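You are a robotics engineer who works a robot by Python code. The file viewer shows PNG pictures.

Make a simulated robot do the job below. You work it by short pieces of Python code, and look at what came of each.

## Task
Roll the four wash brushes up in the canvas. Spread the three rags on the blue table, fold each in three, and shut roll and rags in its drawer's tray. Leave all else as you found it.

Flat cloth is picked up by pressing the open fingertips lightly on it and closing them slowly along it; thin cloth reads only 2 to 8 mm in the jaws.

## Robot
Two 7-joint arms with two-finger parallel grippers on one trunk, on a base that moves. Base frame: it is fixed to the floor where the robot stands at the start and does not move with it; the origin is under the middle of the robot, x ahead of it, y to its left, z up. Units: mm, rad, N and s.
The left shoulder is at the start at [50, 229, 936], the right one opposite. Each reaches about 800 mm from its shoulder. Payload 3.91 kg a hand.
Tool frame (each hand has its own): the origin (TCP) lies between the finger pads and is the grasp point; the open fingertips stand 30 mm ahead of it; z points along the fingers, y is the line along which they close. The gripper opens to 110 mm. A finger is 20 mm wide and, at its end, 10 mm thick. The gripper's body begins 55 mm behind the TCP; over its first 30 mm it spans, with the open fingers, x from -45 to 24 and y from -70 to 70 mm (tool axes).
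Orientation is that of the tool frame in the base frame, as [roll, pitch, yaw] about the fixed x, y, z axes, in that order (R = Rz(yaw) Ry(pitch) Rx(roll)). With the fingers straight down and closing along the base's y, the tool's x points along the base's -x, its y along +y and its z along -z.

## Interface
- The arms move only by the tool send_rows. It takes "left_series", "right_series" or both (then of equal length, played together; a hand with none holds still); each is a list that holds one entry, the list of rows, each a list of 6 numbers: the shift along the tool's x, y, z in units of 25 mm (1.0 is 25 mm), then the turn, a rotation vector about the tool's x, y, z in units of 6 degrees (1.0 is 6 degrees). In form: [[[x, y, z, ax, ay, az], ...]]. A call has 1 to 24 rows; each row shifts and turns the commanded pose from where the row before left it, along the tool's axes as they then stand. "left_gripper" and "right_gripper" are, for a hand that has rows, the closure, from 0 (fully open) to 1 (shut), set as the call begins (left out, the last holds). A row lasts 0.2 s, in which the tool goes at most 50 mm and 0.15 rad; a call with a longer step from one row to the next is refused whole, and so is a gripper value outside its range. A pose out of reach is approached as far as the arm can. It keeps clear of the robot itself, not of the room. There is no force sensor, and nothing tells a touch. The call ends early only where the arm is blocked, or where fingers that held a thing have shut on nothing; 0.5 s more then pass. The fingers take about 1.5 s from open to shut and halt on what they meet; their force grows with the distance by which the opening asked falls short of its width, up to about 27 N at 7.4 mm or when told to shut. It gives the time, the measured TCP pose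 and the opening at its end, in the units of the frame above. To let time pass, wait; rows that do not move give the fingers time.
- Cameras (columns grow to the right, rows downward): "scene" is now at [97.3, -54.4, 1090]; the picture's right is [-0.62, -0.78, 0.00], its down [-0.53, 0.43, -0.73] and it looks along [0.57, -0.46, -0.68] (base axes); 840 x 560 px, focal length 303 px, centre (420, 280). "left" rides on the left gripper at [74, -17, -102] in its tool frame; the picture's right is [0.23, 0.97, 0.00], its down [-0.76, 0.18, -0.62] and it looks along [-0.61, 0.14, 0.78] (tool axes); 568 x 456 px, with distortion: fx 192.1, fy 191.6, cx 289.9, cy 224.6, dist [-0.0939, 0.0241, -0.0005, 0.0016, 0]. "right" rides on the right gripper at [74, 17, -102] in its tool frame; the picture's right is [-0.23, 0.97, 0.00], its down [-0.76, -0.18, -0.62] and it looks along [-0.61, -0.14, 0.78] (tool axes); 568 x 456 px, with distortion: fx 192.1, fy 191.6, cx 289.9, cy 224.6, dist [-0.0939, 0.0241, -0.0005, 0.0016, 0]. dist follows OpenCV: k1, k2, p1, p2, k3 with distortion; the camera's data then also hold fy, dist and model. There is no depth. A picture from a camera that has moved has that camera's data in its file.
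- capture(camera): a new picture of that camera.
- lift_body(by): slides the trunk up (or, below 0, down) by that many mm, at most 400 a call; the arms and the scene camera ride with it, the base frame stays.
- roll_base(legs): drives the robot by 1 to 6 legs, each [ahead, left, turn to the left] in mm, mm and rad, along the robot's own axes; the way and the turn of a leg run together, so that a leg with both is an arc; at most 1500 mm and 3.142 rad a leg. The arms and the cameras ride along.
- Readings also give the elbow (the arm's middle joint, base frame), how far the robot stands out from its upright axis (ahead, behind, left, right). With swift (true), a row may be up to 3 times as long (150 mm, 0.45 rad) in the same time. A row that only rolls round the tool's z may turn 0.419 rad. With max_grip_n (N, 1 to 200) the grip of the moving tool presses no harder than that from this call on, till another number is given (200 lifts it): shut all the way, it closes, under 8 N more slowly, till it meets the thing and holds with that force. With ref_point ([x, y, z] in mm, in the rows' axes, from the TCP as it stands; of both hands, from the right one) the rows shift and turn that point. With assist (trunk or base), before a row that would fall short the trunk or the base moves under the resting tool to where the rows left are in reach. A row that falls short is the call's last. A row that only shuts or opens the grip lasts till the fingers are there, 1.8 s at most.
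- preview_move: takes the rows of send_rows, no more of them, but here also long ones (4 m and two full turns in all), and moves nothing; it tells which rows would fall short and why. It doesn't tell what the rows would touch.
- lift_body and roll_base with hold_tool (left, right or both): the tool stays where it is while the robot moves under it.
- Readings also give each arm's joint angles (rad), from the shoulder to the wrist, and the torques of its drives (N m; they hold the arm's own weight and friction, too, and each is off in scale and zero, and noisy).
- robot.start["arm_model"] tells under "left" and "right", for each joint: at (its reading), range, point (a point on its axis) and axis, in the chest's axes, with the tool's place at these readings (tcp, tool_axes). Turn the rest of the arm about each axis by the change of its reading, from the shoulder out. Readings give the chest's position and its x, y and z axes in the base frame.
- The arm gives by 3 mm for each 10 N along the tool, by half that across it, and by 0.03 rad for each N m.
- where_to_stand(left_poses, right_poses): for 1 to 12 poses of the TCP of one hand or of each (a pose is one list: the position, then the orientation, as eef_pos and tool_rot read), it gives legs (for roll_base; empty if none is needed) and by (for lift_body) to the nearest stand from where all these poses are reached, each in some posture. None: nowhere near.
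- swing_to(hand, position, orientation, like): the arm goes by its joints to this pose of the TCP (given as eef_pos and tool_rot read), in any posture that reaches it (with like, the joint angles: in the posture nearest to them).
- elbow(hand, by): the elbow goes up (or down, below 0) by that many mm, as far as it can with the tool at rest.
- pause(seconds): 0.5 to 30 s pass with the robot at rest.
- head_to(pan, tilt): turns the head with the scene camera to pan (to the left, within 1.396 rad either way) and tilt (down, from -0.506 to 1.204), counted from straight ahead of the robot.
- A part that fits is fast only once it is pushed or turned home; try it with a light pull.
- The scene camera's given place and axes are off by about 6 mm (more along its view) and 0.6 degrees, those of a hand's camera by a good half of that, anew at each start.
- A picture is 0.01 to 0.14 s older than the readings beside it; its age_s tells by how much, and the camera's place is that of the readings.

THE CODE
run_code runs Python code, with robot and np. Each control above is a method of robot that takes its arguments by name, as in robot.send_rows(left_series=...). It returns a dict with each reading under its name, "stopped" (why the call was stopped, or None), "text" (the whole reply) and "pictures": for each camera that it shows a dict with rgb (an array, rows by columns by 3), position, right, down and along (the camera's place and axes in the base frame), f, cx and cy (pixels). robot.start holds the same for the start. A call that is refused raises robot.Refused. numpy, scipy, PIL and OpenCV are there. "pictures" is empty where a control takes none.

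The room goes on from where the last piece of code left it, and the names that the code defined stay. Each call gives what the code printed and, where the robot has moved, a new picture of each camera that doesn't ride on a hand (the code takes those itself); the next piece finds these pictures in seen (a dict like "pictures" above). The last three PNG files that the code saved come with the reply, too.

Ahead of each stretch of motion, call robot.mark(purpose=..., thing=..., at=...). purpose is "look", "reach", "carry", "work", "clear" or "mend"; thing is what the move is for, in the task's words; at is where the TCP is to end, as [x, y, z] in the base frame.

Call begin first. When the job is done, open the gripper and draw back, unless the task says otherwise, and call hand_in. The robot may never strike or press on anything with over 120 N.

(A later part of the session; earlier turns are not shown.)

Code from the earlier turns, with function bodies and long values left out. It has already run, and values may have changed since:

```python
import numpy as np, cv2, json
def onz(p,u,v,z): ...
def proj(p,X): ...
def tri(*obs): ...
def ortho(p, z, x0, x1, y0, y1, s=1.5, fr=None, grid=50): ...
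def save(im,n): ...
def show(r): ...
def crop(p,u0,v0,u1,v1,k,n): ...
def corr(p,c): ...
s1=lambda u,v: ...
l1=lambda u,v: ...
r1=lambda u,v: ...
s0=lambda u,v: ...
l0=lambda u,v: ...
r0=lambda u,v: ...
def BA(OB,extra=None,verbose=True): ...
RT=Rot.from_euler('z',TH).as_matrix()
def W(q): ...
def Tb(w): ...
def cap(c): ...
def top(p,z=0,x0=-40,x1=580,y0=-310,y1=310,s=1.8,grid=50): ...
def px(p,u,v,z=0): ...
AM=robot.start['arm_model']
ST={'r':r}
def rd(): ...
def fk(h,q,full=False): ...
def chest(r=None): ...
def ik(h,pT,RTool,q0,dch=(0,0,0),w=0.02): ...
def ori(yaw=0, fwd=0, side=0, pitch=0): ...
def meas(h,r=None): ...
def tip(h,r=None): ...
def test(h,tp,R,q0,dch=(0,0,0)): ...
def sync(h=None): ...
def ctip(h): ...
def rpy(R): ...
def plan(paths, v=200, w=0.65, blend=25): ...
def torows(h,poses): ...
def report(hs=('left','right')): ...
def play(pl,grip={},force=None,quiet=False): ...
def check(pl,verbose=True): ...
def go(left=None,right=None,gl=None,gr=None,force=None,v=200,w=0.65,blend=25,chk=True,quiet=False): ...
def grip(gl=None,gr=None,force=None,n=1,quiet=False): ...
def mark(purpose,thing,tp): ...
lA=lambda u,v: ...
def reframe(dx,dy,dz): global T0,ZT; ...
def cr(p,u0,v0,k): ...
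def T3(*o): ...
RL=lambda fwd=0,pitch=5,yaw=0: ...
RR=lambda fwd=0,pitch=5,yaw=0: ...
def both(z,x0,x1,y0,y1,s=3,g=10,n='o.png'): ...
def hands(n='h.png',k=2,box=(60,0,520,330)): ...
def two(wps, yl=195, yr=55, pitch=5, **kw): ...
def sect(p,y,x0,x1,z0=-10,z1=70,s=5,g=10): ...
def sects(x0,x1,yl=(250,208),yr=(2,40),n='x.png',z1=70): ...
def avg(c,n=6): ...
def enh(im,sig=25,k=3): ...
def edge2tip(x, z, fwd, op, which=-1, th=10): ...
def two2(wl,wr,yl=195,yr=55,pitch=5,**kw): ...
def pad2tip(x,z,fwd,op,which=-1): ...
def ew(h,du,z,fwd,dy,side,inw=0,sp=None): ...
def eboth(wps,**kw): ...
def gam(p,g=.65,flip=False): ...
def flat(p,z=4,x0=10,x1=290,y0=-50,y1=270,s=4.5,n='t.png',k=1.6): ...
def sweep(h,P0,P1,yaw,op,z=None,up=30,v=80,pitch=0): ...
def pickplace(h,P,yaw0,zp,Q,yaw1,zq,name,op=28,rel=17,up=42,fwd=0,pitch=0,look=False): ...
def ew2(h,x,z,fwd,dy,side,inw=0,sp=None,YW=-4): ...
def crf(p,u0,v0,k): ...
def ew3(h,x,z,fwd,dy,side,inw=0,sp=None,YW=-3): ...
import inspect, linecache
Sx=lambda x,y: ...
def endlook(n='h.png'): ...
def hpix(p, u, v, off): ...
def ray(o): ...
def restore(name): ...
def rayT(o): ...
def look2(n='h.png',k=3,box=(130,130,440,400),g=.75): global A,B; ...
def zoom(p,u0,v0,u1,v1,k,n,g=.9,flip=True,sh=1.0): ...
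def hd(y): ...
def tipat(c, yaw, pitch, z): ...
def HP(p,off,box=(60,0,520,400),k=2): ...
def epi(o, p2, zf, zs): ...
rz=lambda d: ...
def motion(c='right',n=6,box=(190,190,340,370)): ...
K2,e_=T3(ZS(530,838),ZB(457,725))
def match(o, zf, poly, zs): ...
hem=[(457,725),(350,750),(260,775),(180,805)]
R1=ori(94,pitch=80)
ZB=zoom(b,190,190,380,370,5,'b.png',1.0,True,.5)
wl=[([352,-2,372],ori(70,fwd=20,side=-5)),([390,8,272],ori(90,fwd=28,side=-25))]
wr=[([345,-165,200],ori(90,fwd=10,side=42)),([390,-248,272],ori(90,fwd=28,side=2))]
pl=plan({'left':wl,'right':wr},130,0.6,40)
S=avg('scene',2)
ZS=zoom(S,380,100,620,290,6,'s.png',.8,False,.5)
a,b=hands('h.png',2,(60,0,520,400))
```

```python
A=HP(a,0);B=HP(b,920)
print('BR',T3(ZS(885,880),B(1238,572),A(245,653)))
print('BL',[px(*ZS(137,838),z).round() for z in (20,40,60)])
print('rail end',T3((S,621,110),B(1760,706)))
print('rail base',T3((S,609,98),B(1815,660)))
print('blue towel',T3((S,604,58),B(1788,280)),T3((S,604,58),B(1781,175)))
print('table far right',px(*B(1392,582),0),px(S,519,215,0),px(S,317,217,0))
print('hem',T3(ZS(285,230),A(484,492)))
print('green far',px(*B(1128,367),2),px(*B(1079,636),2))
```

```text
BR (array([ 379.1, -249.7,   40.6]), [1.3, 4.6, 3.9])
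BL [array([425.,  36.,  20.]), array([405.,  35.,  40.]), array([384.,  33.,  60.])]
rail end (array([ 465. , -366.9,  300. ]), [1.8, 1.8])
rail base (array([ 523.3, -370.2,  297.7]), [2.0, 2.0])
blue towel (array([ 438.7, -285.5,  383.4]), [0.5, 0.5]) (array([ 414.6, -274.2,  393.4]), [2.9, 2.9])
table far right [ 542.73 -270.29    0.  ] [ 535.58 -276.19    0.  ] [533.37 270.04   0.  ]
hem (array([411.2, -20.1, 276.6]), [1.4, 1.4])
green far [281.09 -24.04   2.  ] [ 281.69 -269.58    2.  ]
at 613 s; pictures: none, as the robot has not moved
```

```python
cN=Tb(chest()[0]);AN=RT.T@chest()[1];print(cN,AN[1,0])
def shifted(c):
    q=dict(S);Rm=RT@AN.T@RT.T
    q['position']=W(np.array(c,float))+Rm@(np.array(S['position'])-chest()[0])
    for k in ('right','down','along'): q[k]=Rm@np.array(S[k])
    return q
S1=shifted([-299.5,115.3,406.7]);S2=shifted([-299.9,-90.8,406.6])
print('blue corner',T3((S1,657,41),(S2,529,42),(S,604,58)))
print('rail end',T3((S1,662,92),(S2,558,93),(S,621,110)))
print('green towel BL',T3((S1,652,146),(S2,556,146),(S,611,165)))
b=avg('right',3);save(cv2.resize(gam(b,1,True)['rgb'],None,fx=2.5,fy=2.5),'b.png')
ZS2=zoom(S,570,0,720,180,6,'s.png',.8,False,.3)
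```

```text
[-222.83    3.73  406.9 ] -0.005035171866446606
blue corner (array([ 417.2, -273.6,  390.5]), [1.0, 0.4, 0.8])
rail end (array([ 473.7, -371.1,  295.2]), [1.7, 0.6, 1.9])
green towel BL (array([ 443.5, -390.5,  202.5]), [1.2, 0.4, 1.6])
at 613 s; pictures: b.png, s.png
```

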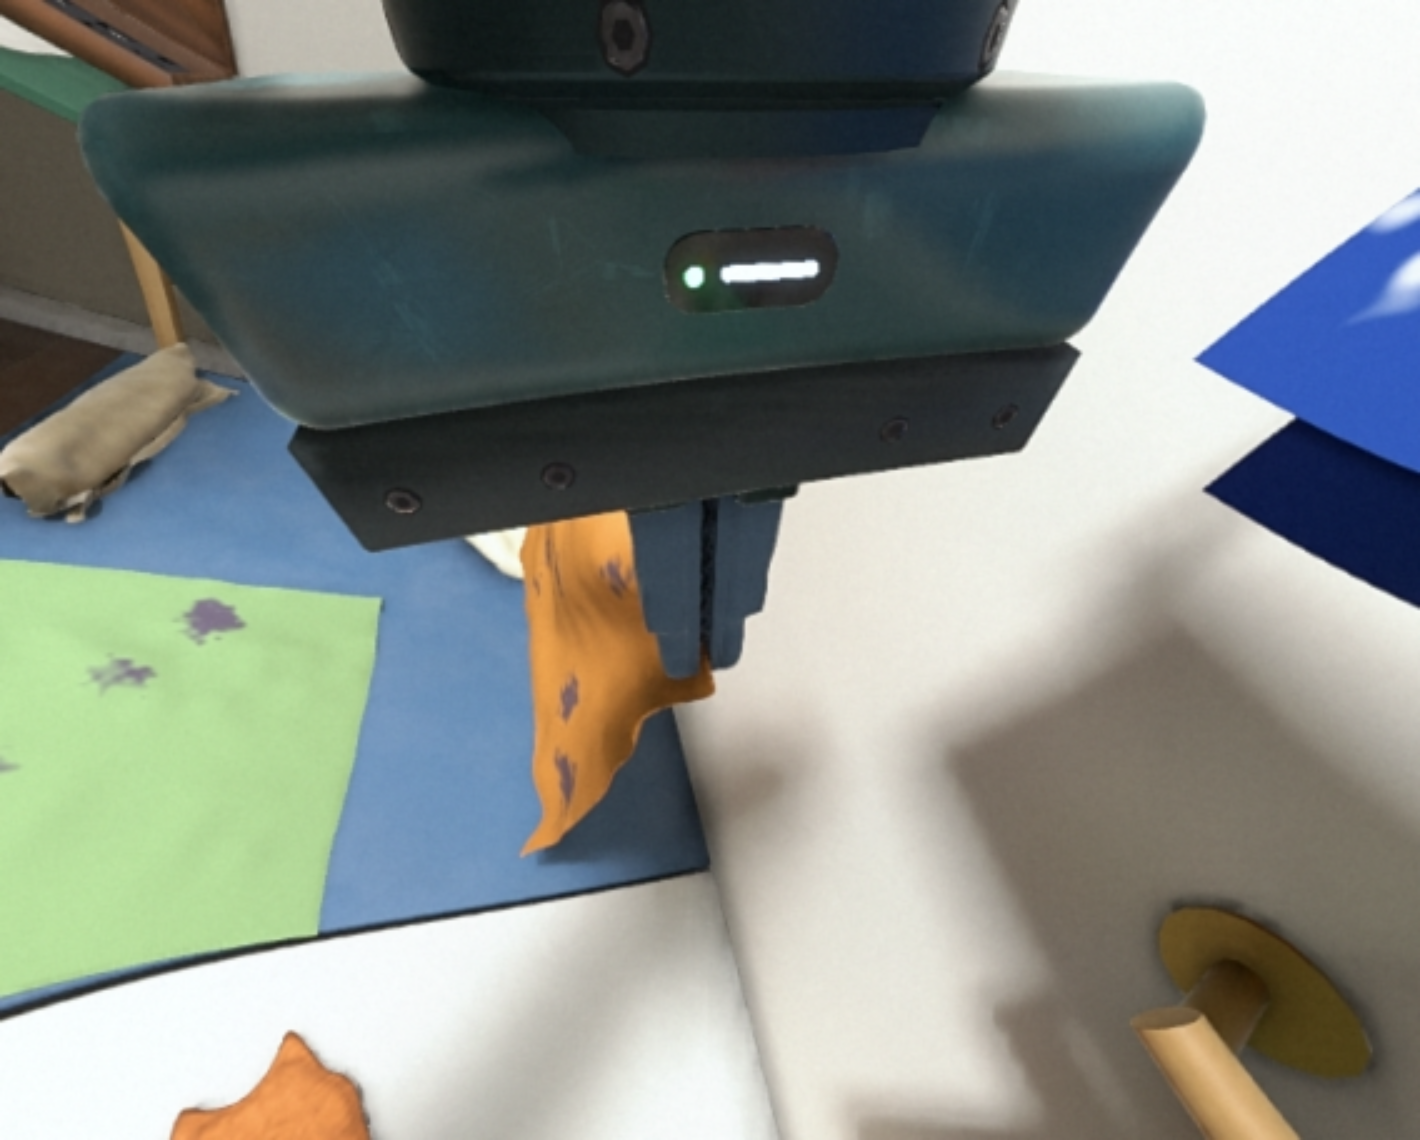

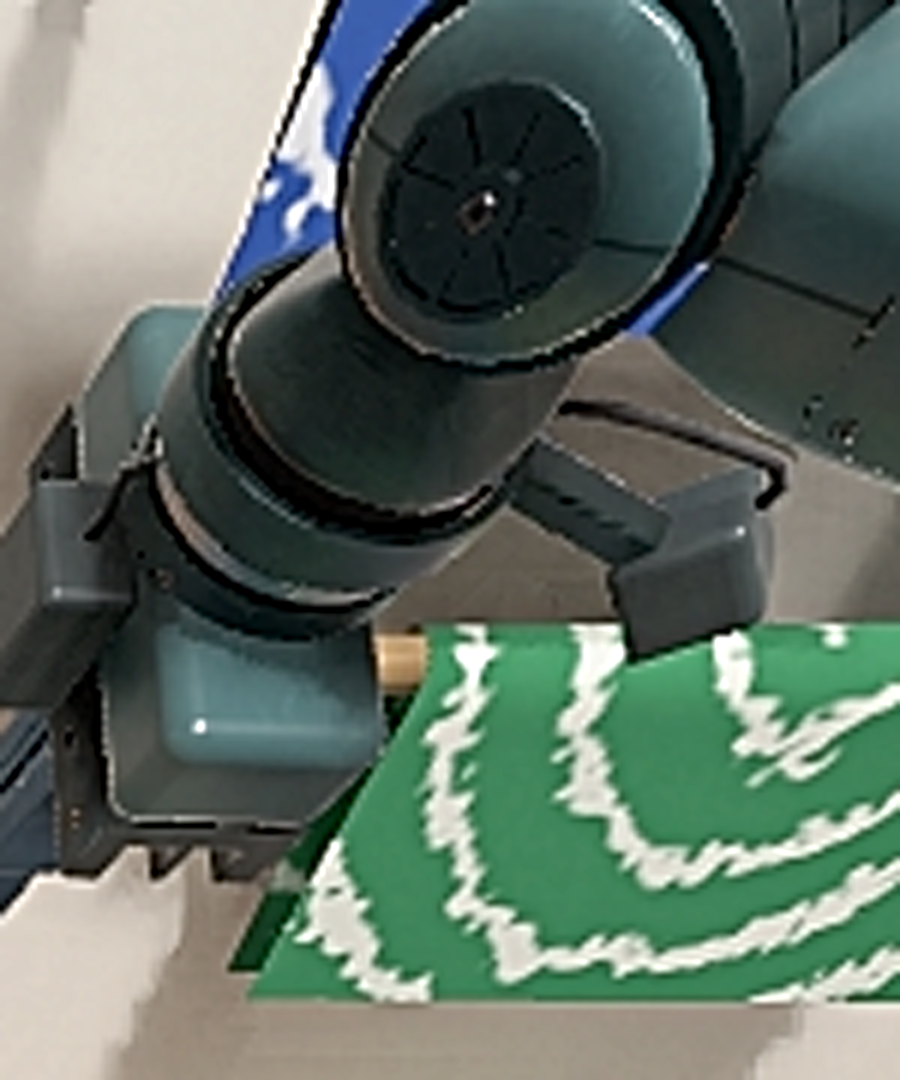

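```python
L_=lambda f:ori(90,fwd=f,side=-22);R_=lambda f:ori(90,fwd=f,side=5)
mark('work','orange rag',[312,-253,19])
go(left=[([392,9,246],L_(55)),([514,9,240],L_(55),60)],right=[([392,-253,246],R_(55)),([514,-253,240],R_(55),60)],v=80,w=0.5,blend=15)
robot.pause(seconds=1.5)
S=avg('scene',2);ZS=zoom(S,380,100,620,290,6,'s.png',.8,False,.5)
a,b=hands('h.png',2,(60,0,520,400))
```

```text
left tip [514.9   9.5 239.6] dev [ 0.9  0.5 -0.4] ang 0.3 open 1.9 q [ 1.8   0.11 -2.19  1.12 -2.21  0.53  0.3 ]
  right tip [ 514.4 -253.2  239.3] dev [ 0.4 -0.2 -0.7] ang 0.3 open 1.9 q [ 1.44  0.7  -1.5   1.29  0.84 -0.74 -0.65]
at 619 s; pictures: scene, s.png, h.png
```

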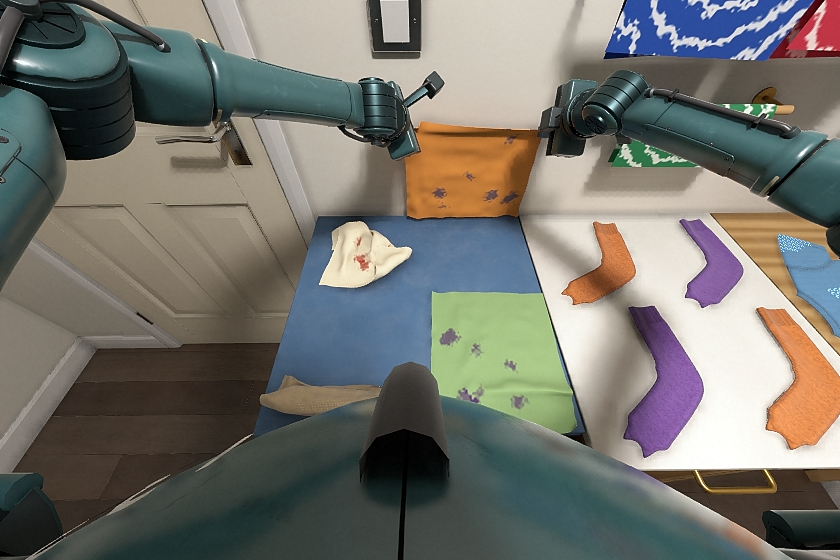

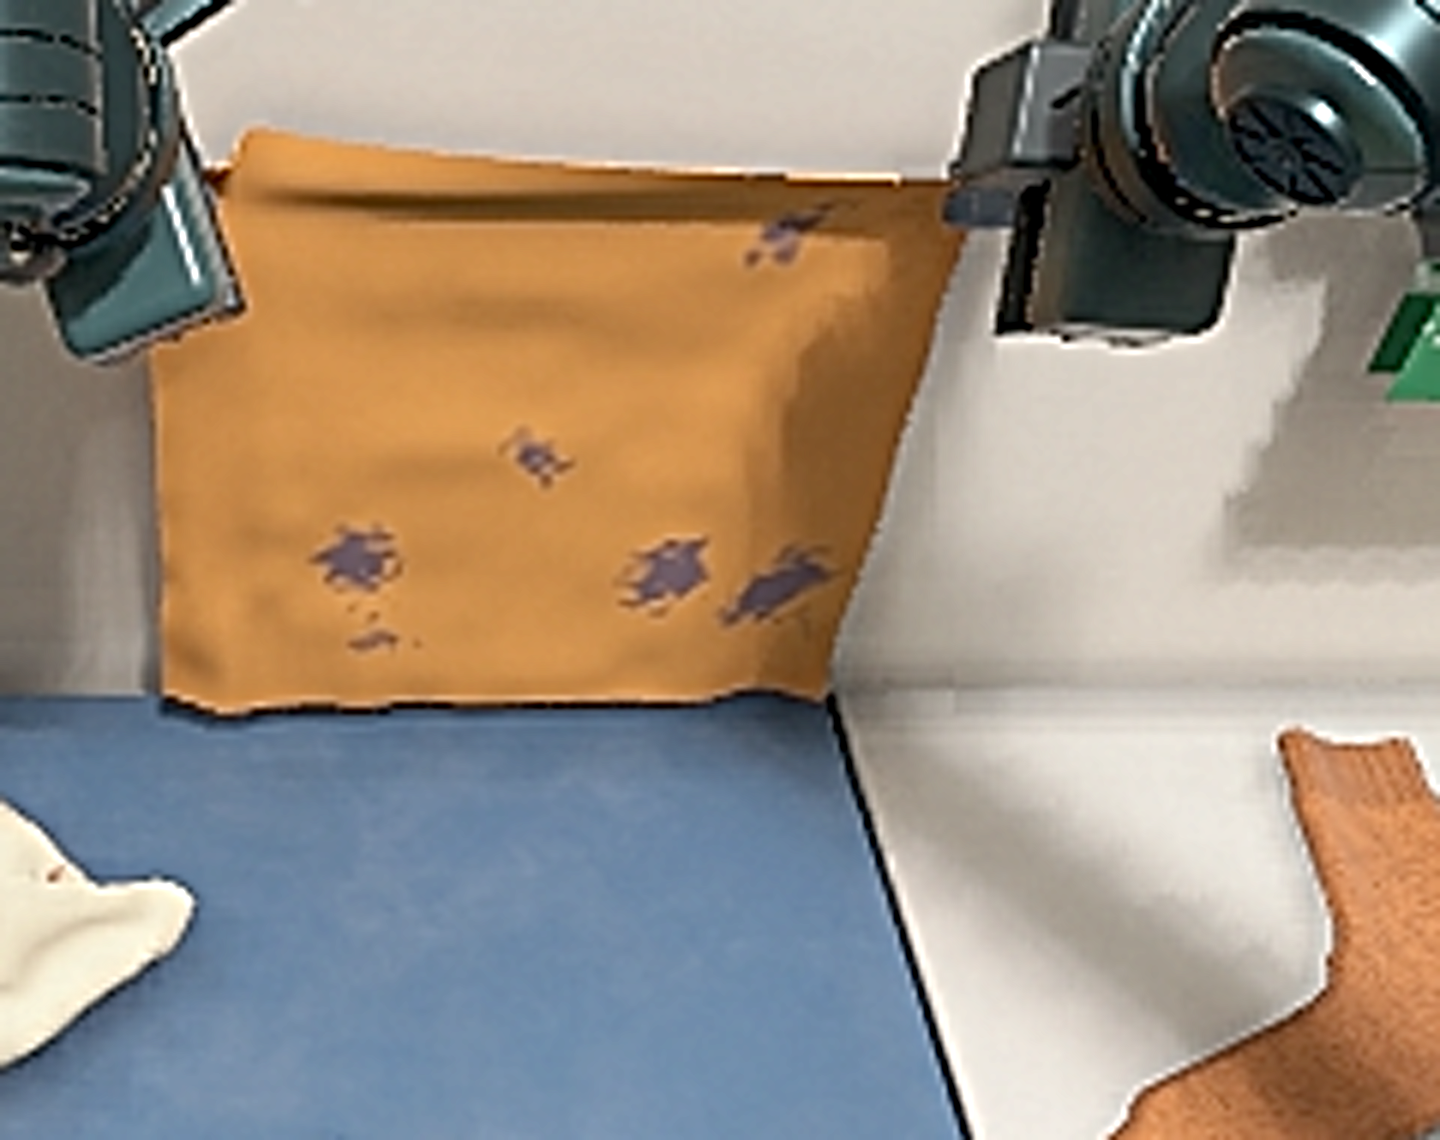

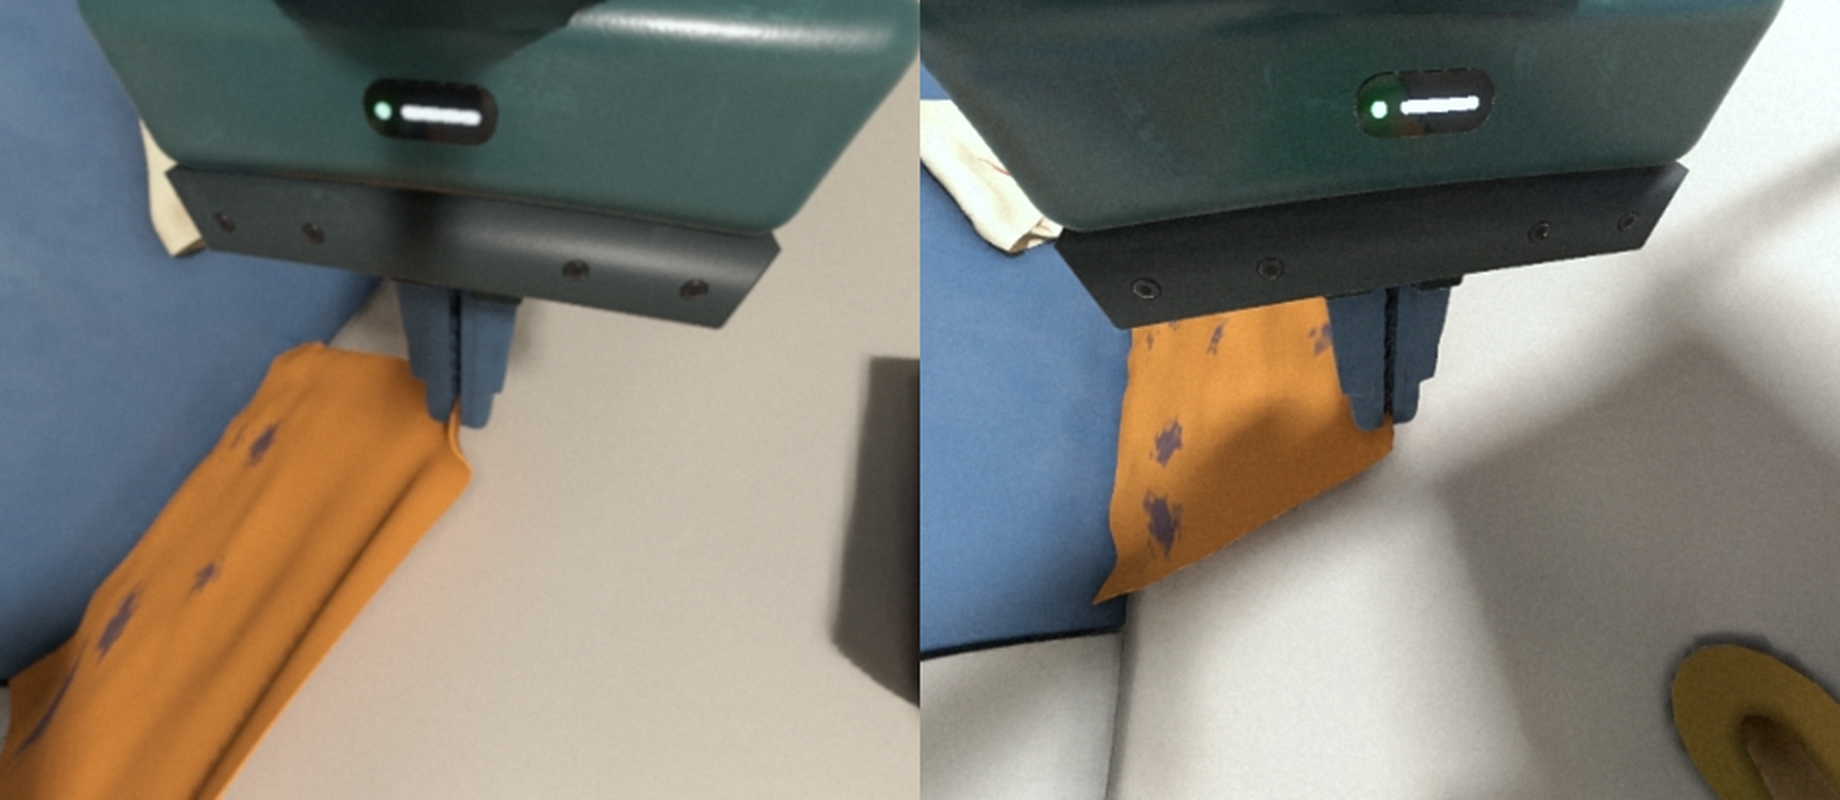

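```python
pts=[(504,224,55),(468,202,55),(380,112,52),(325,52,47),(303,21,44)]
go(left=[([x,9,z],L_(f)) for x,z,f in pts],right=[([x,-253,z-1],R_(f)) for x,z,f in pts],v=100,blend=20)
S=avg('scene',4);flat(S,3,240,560,-300,80,3.4,'t.png',.8)
a,b=look2()
```

```text
check left rows 16 worst 1.9 qend [ 1.59  0.14 -2.42  1.69 -2.86  0.84  1.07] q4min 1.18
check right rows 16 worst 0.0 qend [ 0.96  1.   -1.58  1.85  0.26 -0.79 -0.11] q4min 1.35
Traceback (most recent call last):
  File "code181", line 2, in <module>
    go(left=[([x,9,z],L_(f)) for x,z,f in pts],right=[([x,-253,z-1],R_(f)) for x,z,f in pts],v=100,blend=20)
    ~~^^^^^^^^^^^^^^^^^^^^^^^^^^^^^^^^^^^^^^^^^^^^^^^^^^^^^^^^^^^^^^^^^^^^^^^^^^^^^^^^^^^^^^^^^^^^^^^^^^^^^^
  File "code12", line 73, in go
    if chk and not check(pl,False): check(pl); raise RuntimeError('not in reach')
                                               ^^^^^^^^^^^^^^^^^^^^^^^^^^^^^^^^^^
RuntimeError: not in reach
at 619 s; pictures: none, as the robot has not moved
```

```python
print(np.array(AM['left']['range']).round(2).tolist())
for fs,sd,yw in [([55,50,42,36,34],-22,90),([55,48,38,30,28],-22,90),([55,52,46,42,40],-30,90),([55,52,46,42,40],-35,90)]:
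    w=[([x,9,z],ori(yw,fwd=f,side=-22+(sd+22)*i/4)) for i,((x,z,_),f) in enumerate(zip(pts,fs))]
    check(plan({'left':w},100,.65,20))
```

```text
[[-1.15, 2.97], [-0.4, 2.57], [-2.57, 2.57], [0.03, 2.51], [-2.86, 2.86], [-2.01, 2.01], [-3.0, 3.0]]
check left rows 16 worst 0.0 qend [ 1.5   0.31 -2.21  1.66 -2.66  0.69  0.66] q4min 1.18
check left rows 16 worst 0.0 qend [ 1.55  0.29 -2.24  1.62 -2.43  0.57  0.5 ] q4min 1.18
check left rows 16 worst 1.4 qend [ 0.76  0.49 -1.31  1.69 -2.86  0.84  0.  ] q4min 1.18
check left rows 16 worst 0.6 qend [ 0.37  0.33 -0.8   1.69 -2.86  0.84 -0.46] q4min 1.18
at 619 s; pictures: none, as the robot has not moved
```

```python
fs=[55,50,42,34,32]
go(left=[([x,9,z-2*(z<30)],L_(f)) for (x,z,_),f in zip(pts,fs)],right=[([x,-253,z-1],R_(f)) for x,z,f in pts],v=100,blend=20)
S=avg('scene',4);flat(S,3,240,560,-300,80,3.4,'t.png',.8)
a,b=look2()
```

```text
left tip [304.7   9.6  17.7] dev [ 1.7  0.6 -1.3] ang 0.2 open 1.9 q [ 1.46  0.34 -2.15  1.63 -2.58  0.66  0.53]
  right tip [ 302.9 -253.    19. ] dev [-0.1  0.  -1. ] ang 0.3 open 1.9 q [ 0.95  1.   -1.57  1.85  0.26 -0.79 -0.11]
at 623 s; pictures: scene, t.png, h.png
```

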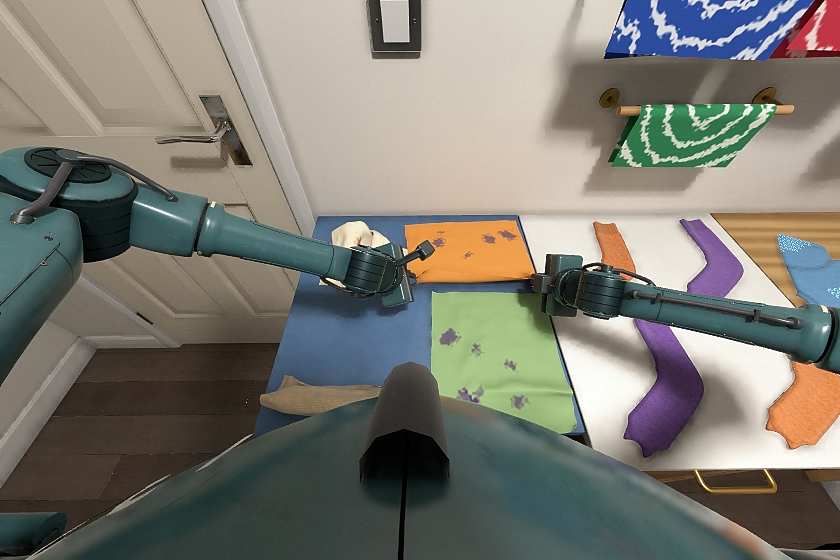

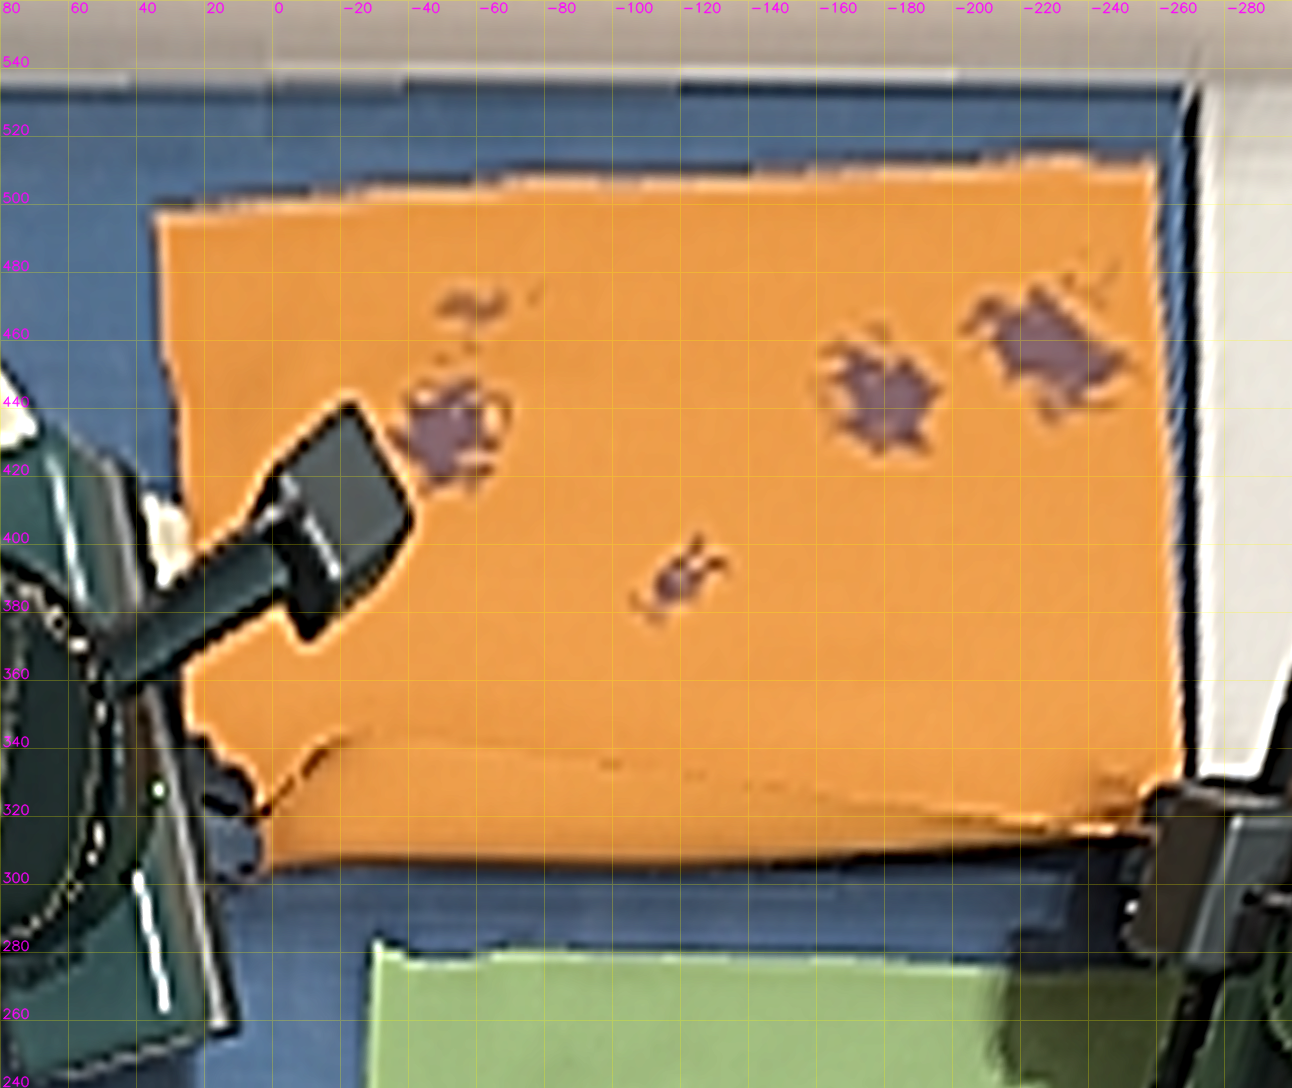

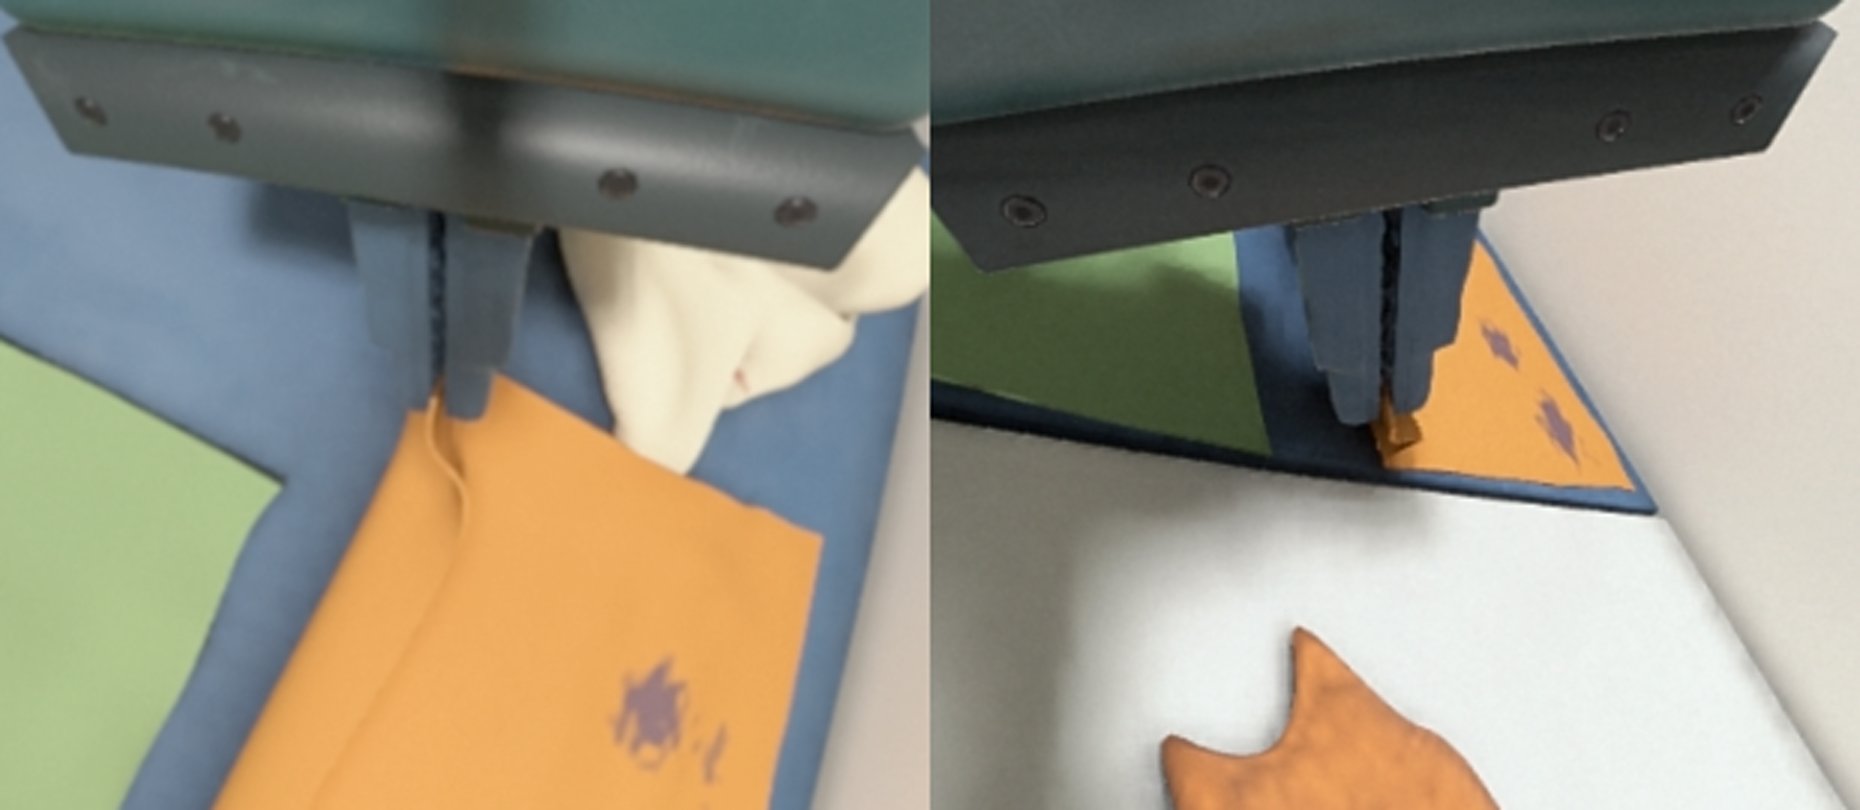

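```python
mark('clear','orange rag',[262,20,60])
grip(10,10,quiet=True)
go(left=[([280,12,22],L_(32),60),([262,22,62],ori(80,fwd=24,side=-22))],right=[([280,-253,22],R_(44),60),([262,-250,62],ori(75,fwd=28,side=10))],blend=10)
S=avg('scene',4);flat(S,3,240,560,-300,80,3.4,'t.png',.8)
a,b=look2()
```

```text
left tip [263.2  21.7  61.6] dev [ 1.2 -0.3 -0.4] ang 0.2 open 9.6 q [ 1.63  0.42 -2.18  1.83 -2.3   0.65  0.21]
  right tip [ 262.5 -250.2   61.5] dev [ 0.5 -0.2 -0.5] ang 0.2 open 10.0 q [ 1.13  1.11 -1.57  1.96  0.88 -0.88 -0.2 ]
at 626 s; pictures: scene, t.png, h.png
```

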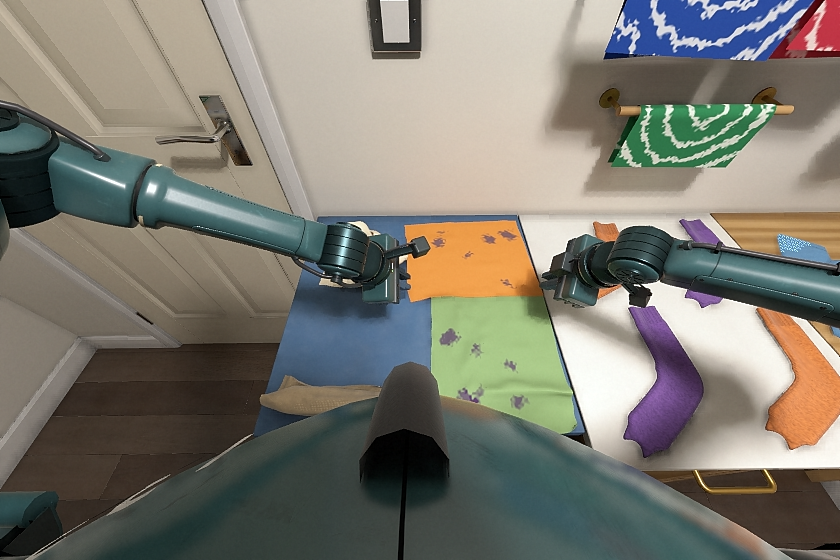

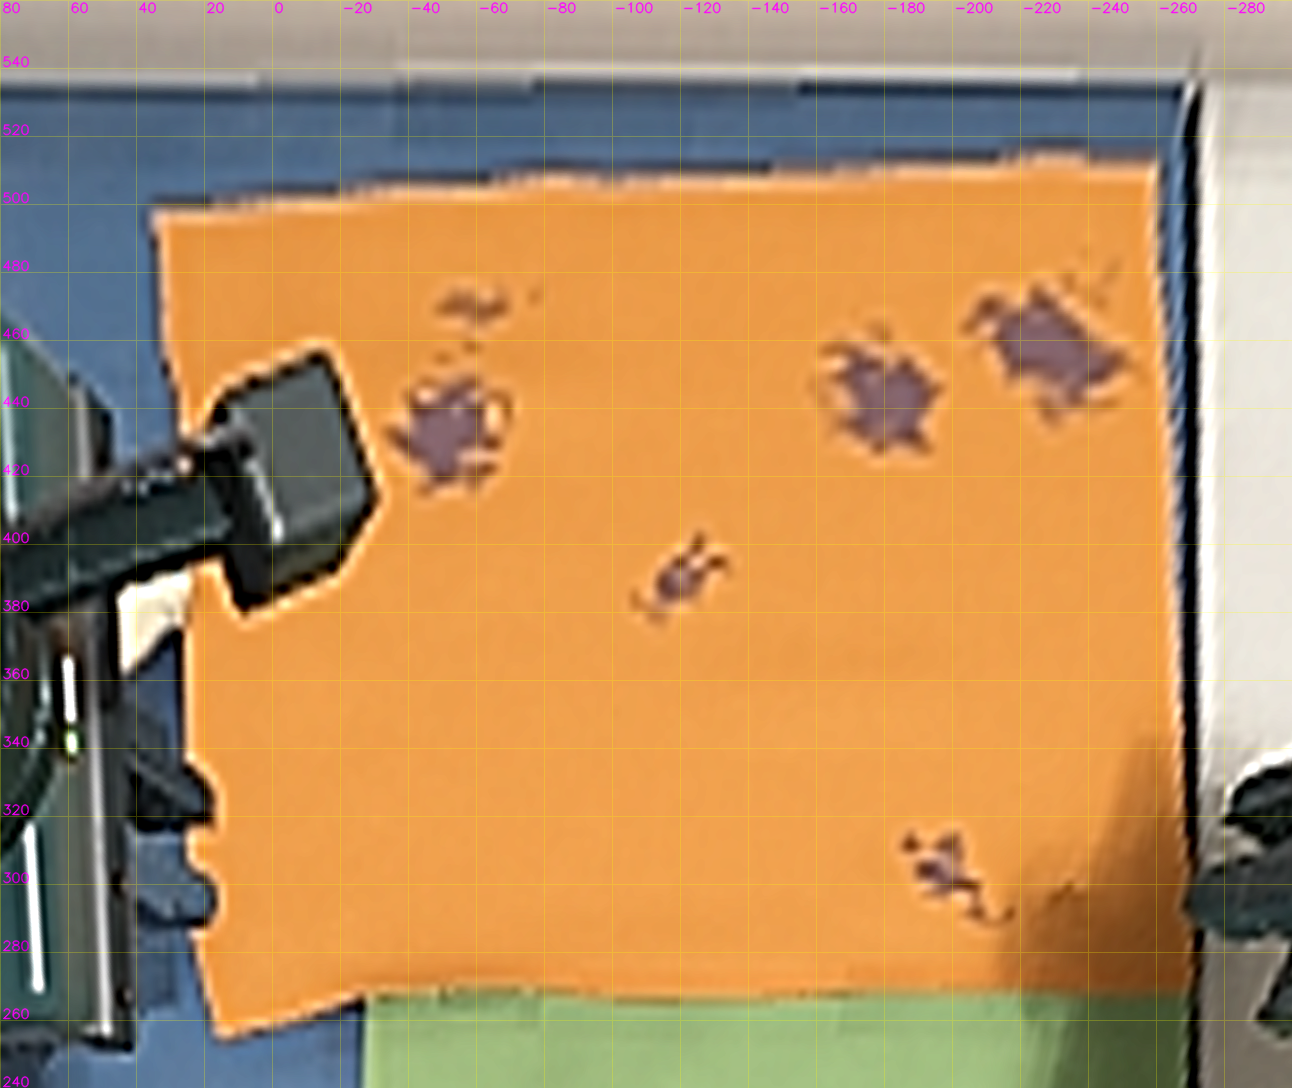

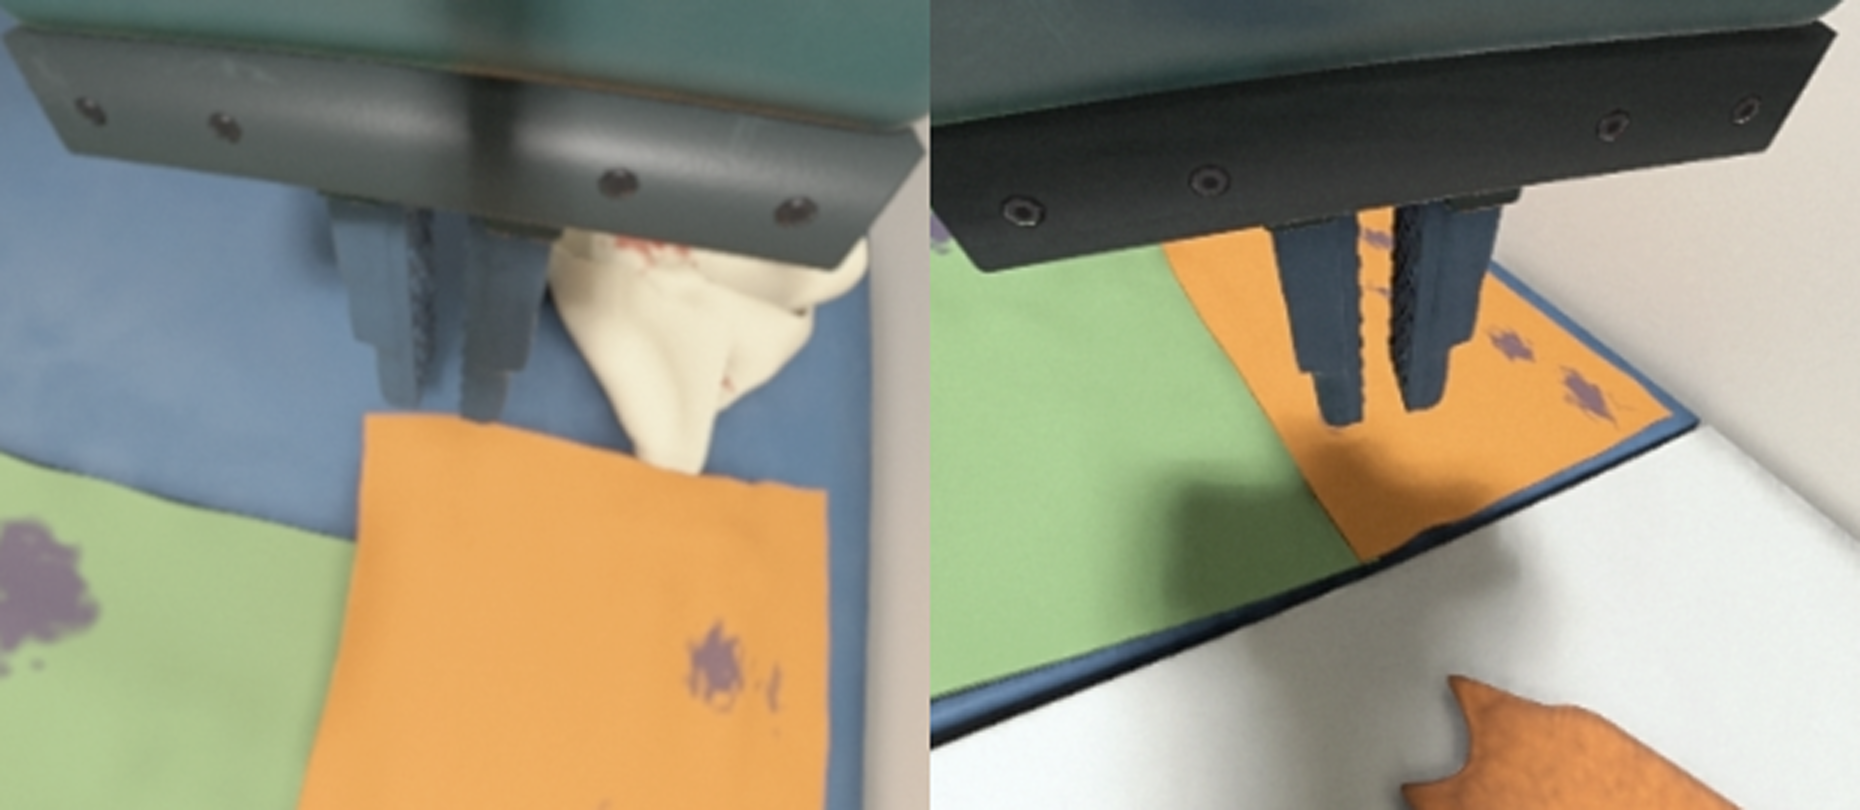

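```python
mark('reach','cream rag',[280,120,110])
go(left=[([255,50,150],ori(60,fwd=20,side=-20))],right=[([250,-150,100],ori(25,pitch=25))],gl=32,gr=32,quiet=True)
r=robot.roll_base(legs=[[0,148,0]]);ST['r']=r;sync();print(r['stopped'],Tb(chest()[0]))
Rt=ori(-75,pitch=25);tt=np.array([290,370,130.])
ql=test('left',tt,Rt,np.array([1.5,.6,-1.9,1.6,1.6,-1.0,-.4]))
q0=np.array(ST['r']['left_joint angles']);c_,A_=chest()
for s_ in np.linspace(0,1,9):
    p_,B_=fk('left',q0+(ql-q0)*s_);Rw=RT.T@A_@B_;pw=Tb(c_+A_@p_)
    print(s_,(pw+Rw[:,2]*30).round(),'cam',(pw+Rw@[74,-17,-102]).round())
report();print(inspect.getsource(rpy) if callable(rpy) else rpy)
```

```text
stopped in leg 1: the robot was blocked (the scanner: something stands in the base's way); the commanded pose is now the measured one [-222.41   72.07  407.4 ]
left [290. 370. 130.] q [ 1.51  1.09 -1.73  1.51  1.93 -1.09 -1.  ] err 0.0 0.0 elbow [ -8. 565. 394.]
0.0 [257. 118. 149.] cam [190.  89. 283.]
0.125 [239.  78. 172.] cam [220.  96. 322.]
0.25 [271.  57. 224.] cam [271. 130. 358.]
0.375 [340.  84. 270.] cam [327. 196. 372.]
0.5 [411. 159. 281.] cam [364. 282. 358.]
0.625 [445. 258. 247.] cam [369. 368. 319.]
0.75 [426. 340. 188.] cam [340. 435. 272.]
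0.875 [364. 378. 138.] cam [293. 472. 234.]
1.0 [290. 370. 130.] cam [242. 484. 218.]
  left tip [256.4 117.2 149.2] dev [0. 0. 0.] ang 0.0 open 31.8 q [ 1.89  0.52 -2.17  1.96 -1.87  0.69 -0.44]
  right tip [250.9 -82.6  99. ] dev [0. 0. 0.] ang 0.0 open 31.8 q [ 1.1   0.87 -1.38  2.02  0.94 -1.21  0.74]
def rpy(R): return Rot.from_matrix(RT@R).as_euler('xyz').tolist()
at 632 s; pictures: scene
```

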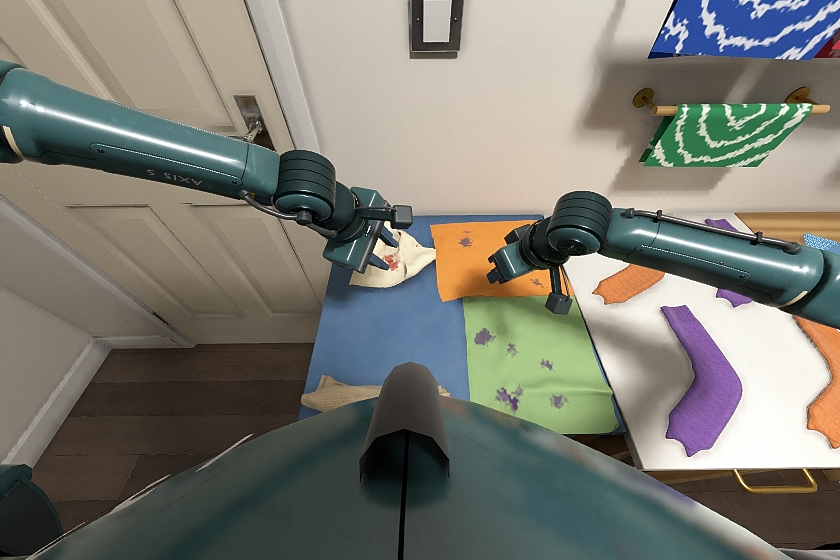

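```python
Rt=ori(-75,pitch=25);tt=np.array([300,350,120.])
ql=test('left',tt,Rt,np.array([1.5,.7,-1.9,1.6,1.6,-1.0,-.6]))
mark('reach','cream rag',tt)
r=robot.swing_to(hand='left',position=W(tt-Rt[:,2]*30).tolist(),orientation=rpy(Rt),like=ql.tolist());ST['r']=r;sync('left');print(r['stopped']);report(['left'])
S=avg('scene',8);ZS=zoom(S,335,205,455,305,12,'s.png',1.6,False,.8)
save(top(gam(S,1.6),5,260,560,0,280,4,20),'t.png')
a=avg('left',6);ZA=zoom(a,200,200,440,380,6,'a.png',1.0,True,.6)
```

```text
left [300. 350. 120.] q [ 1.49  1.03 -1.74  1.49  1.92 -1.06 -0.97] err 0.0 0.0 elbow [  7. 555. 391.]
None
  left tip [299.9 349.6 119.8] dev [0. 0. 0.] ang 0.0 open 31.8 q [ 1.42  1.03 -1.63  1.49  1.87 -1.1  -0.96]
at 637 s; pictures: scene, s.png, t.png, a.png
```

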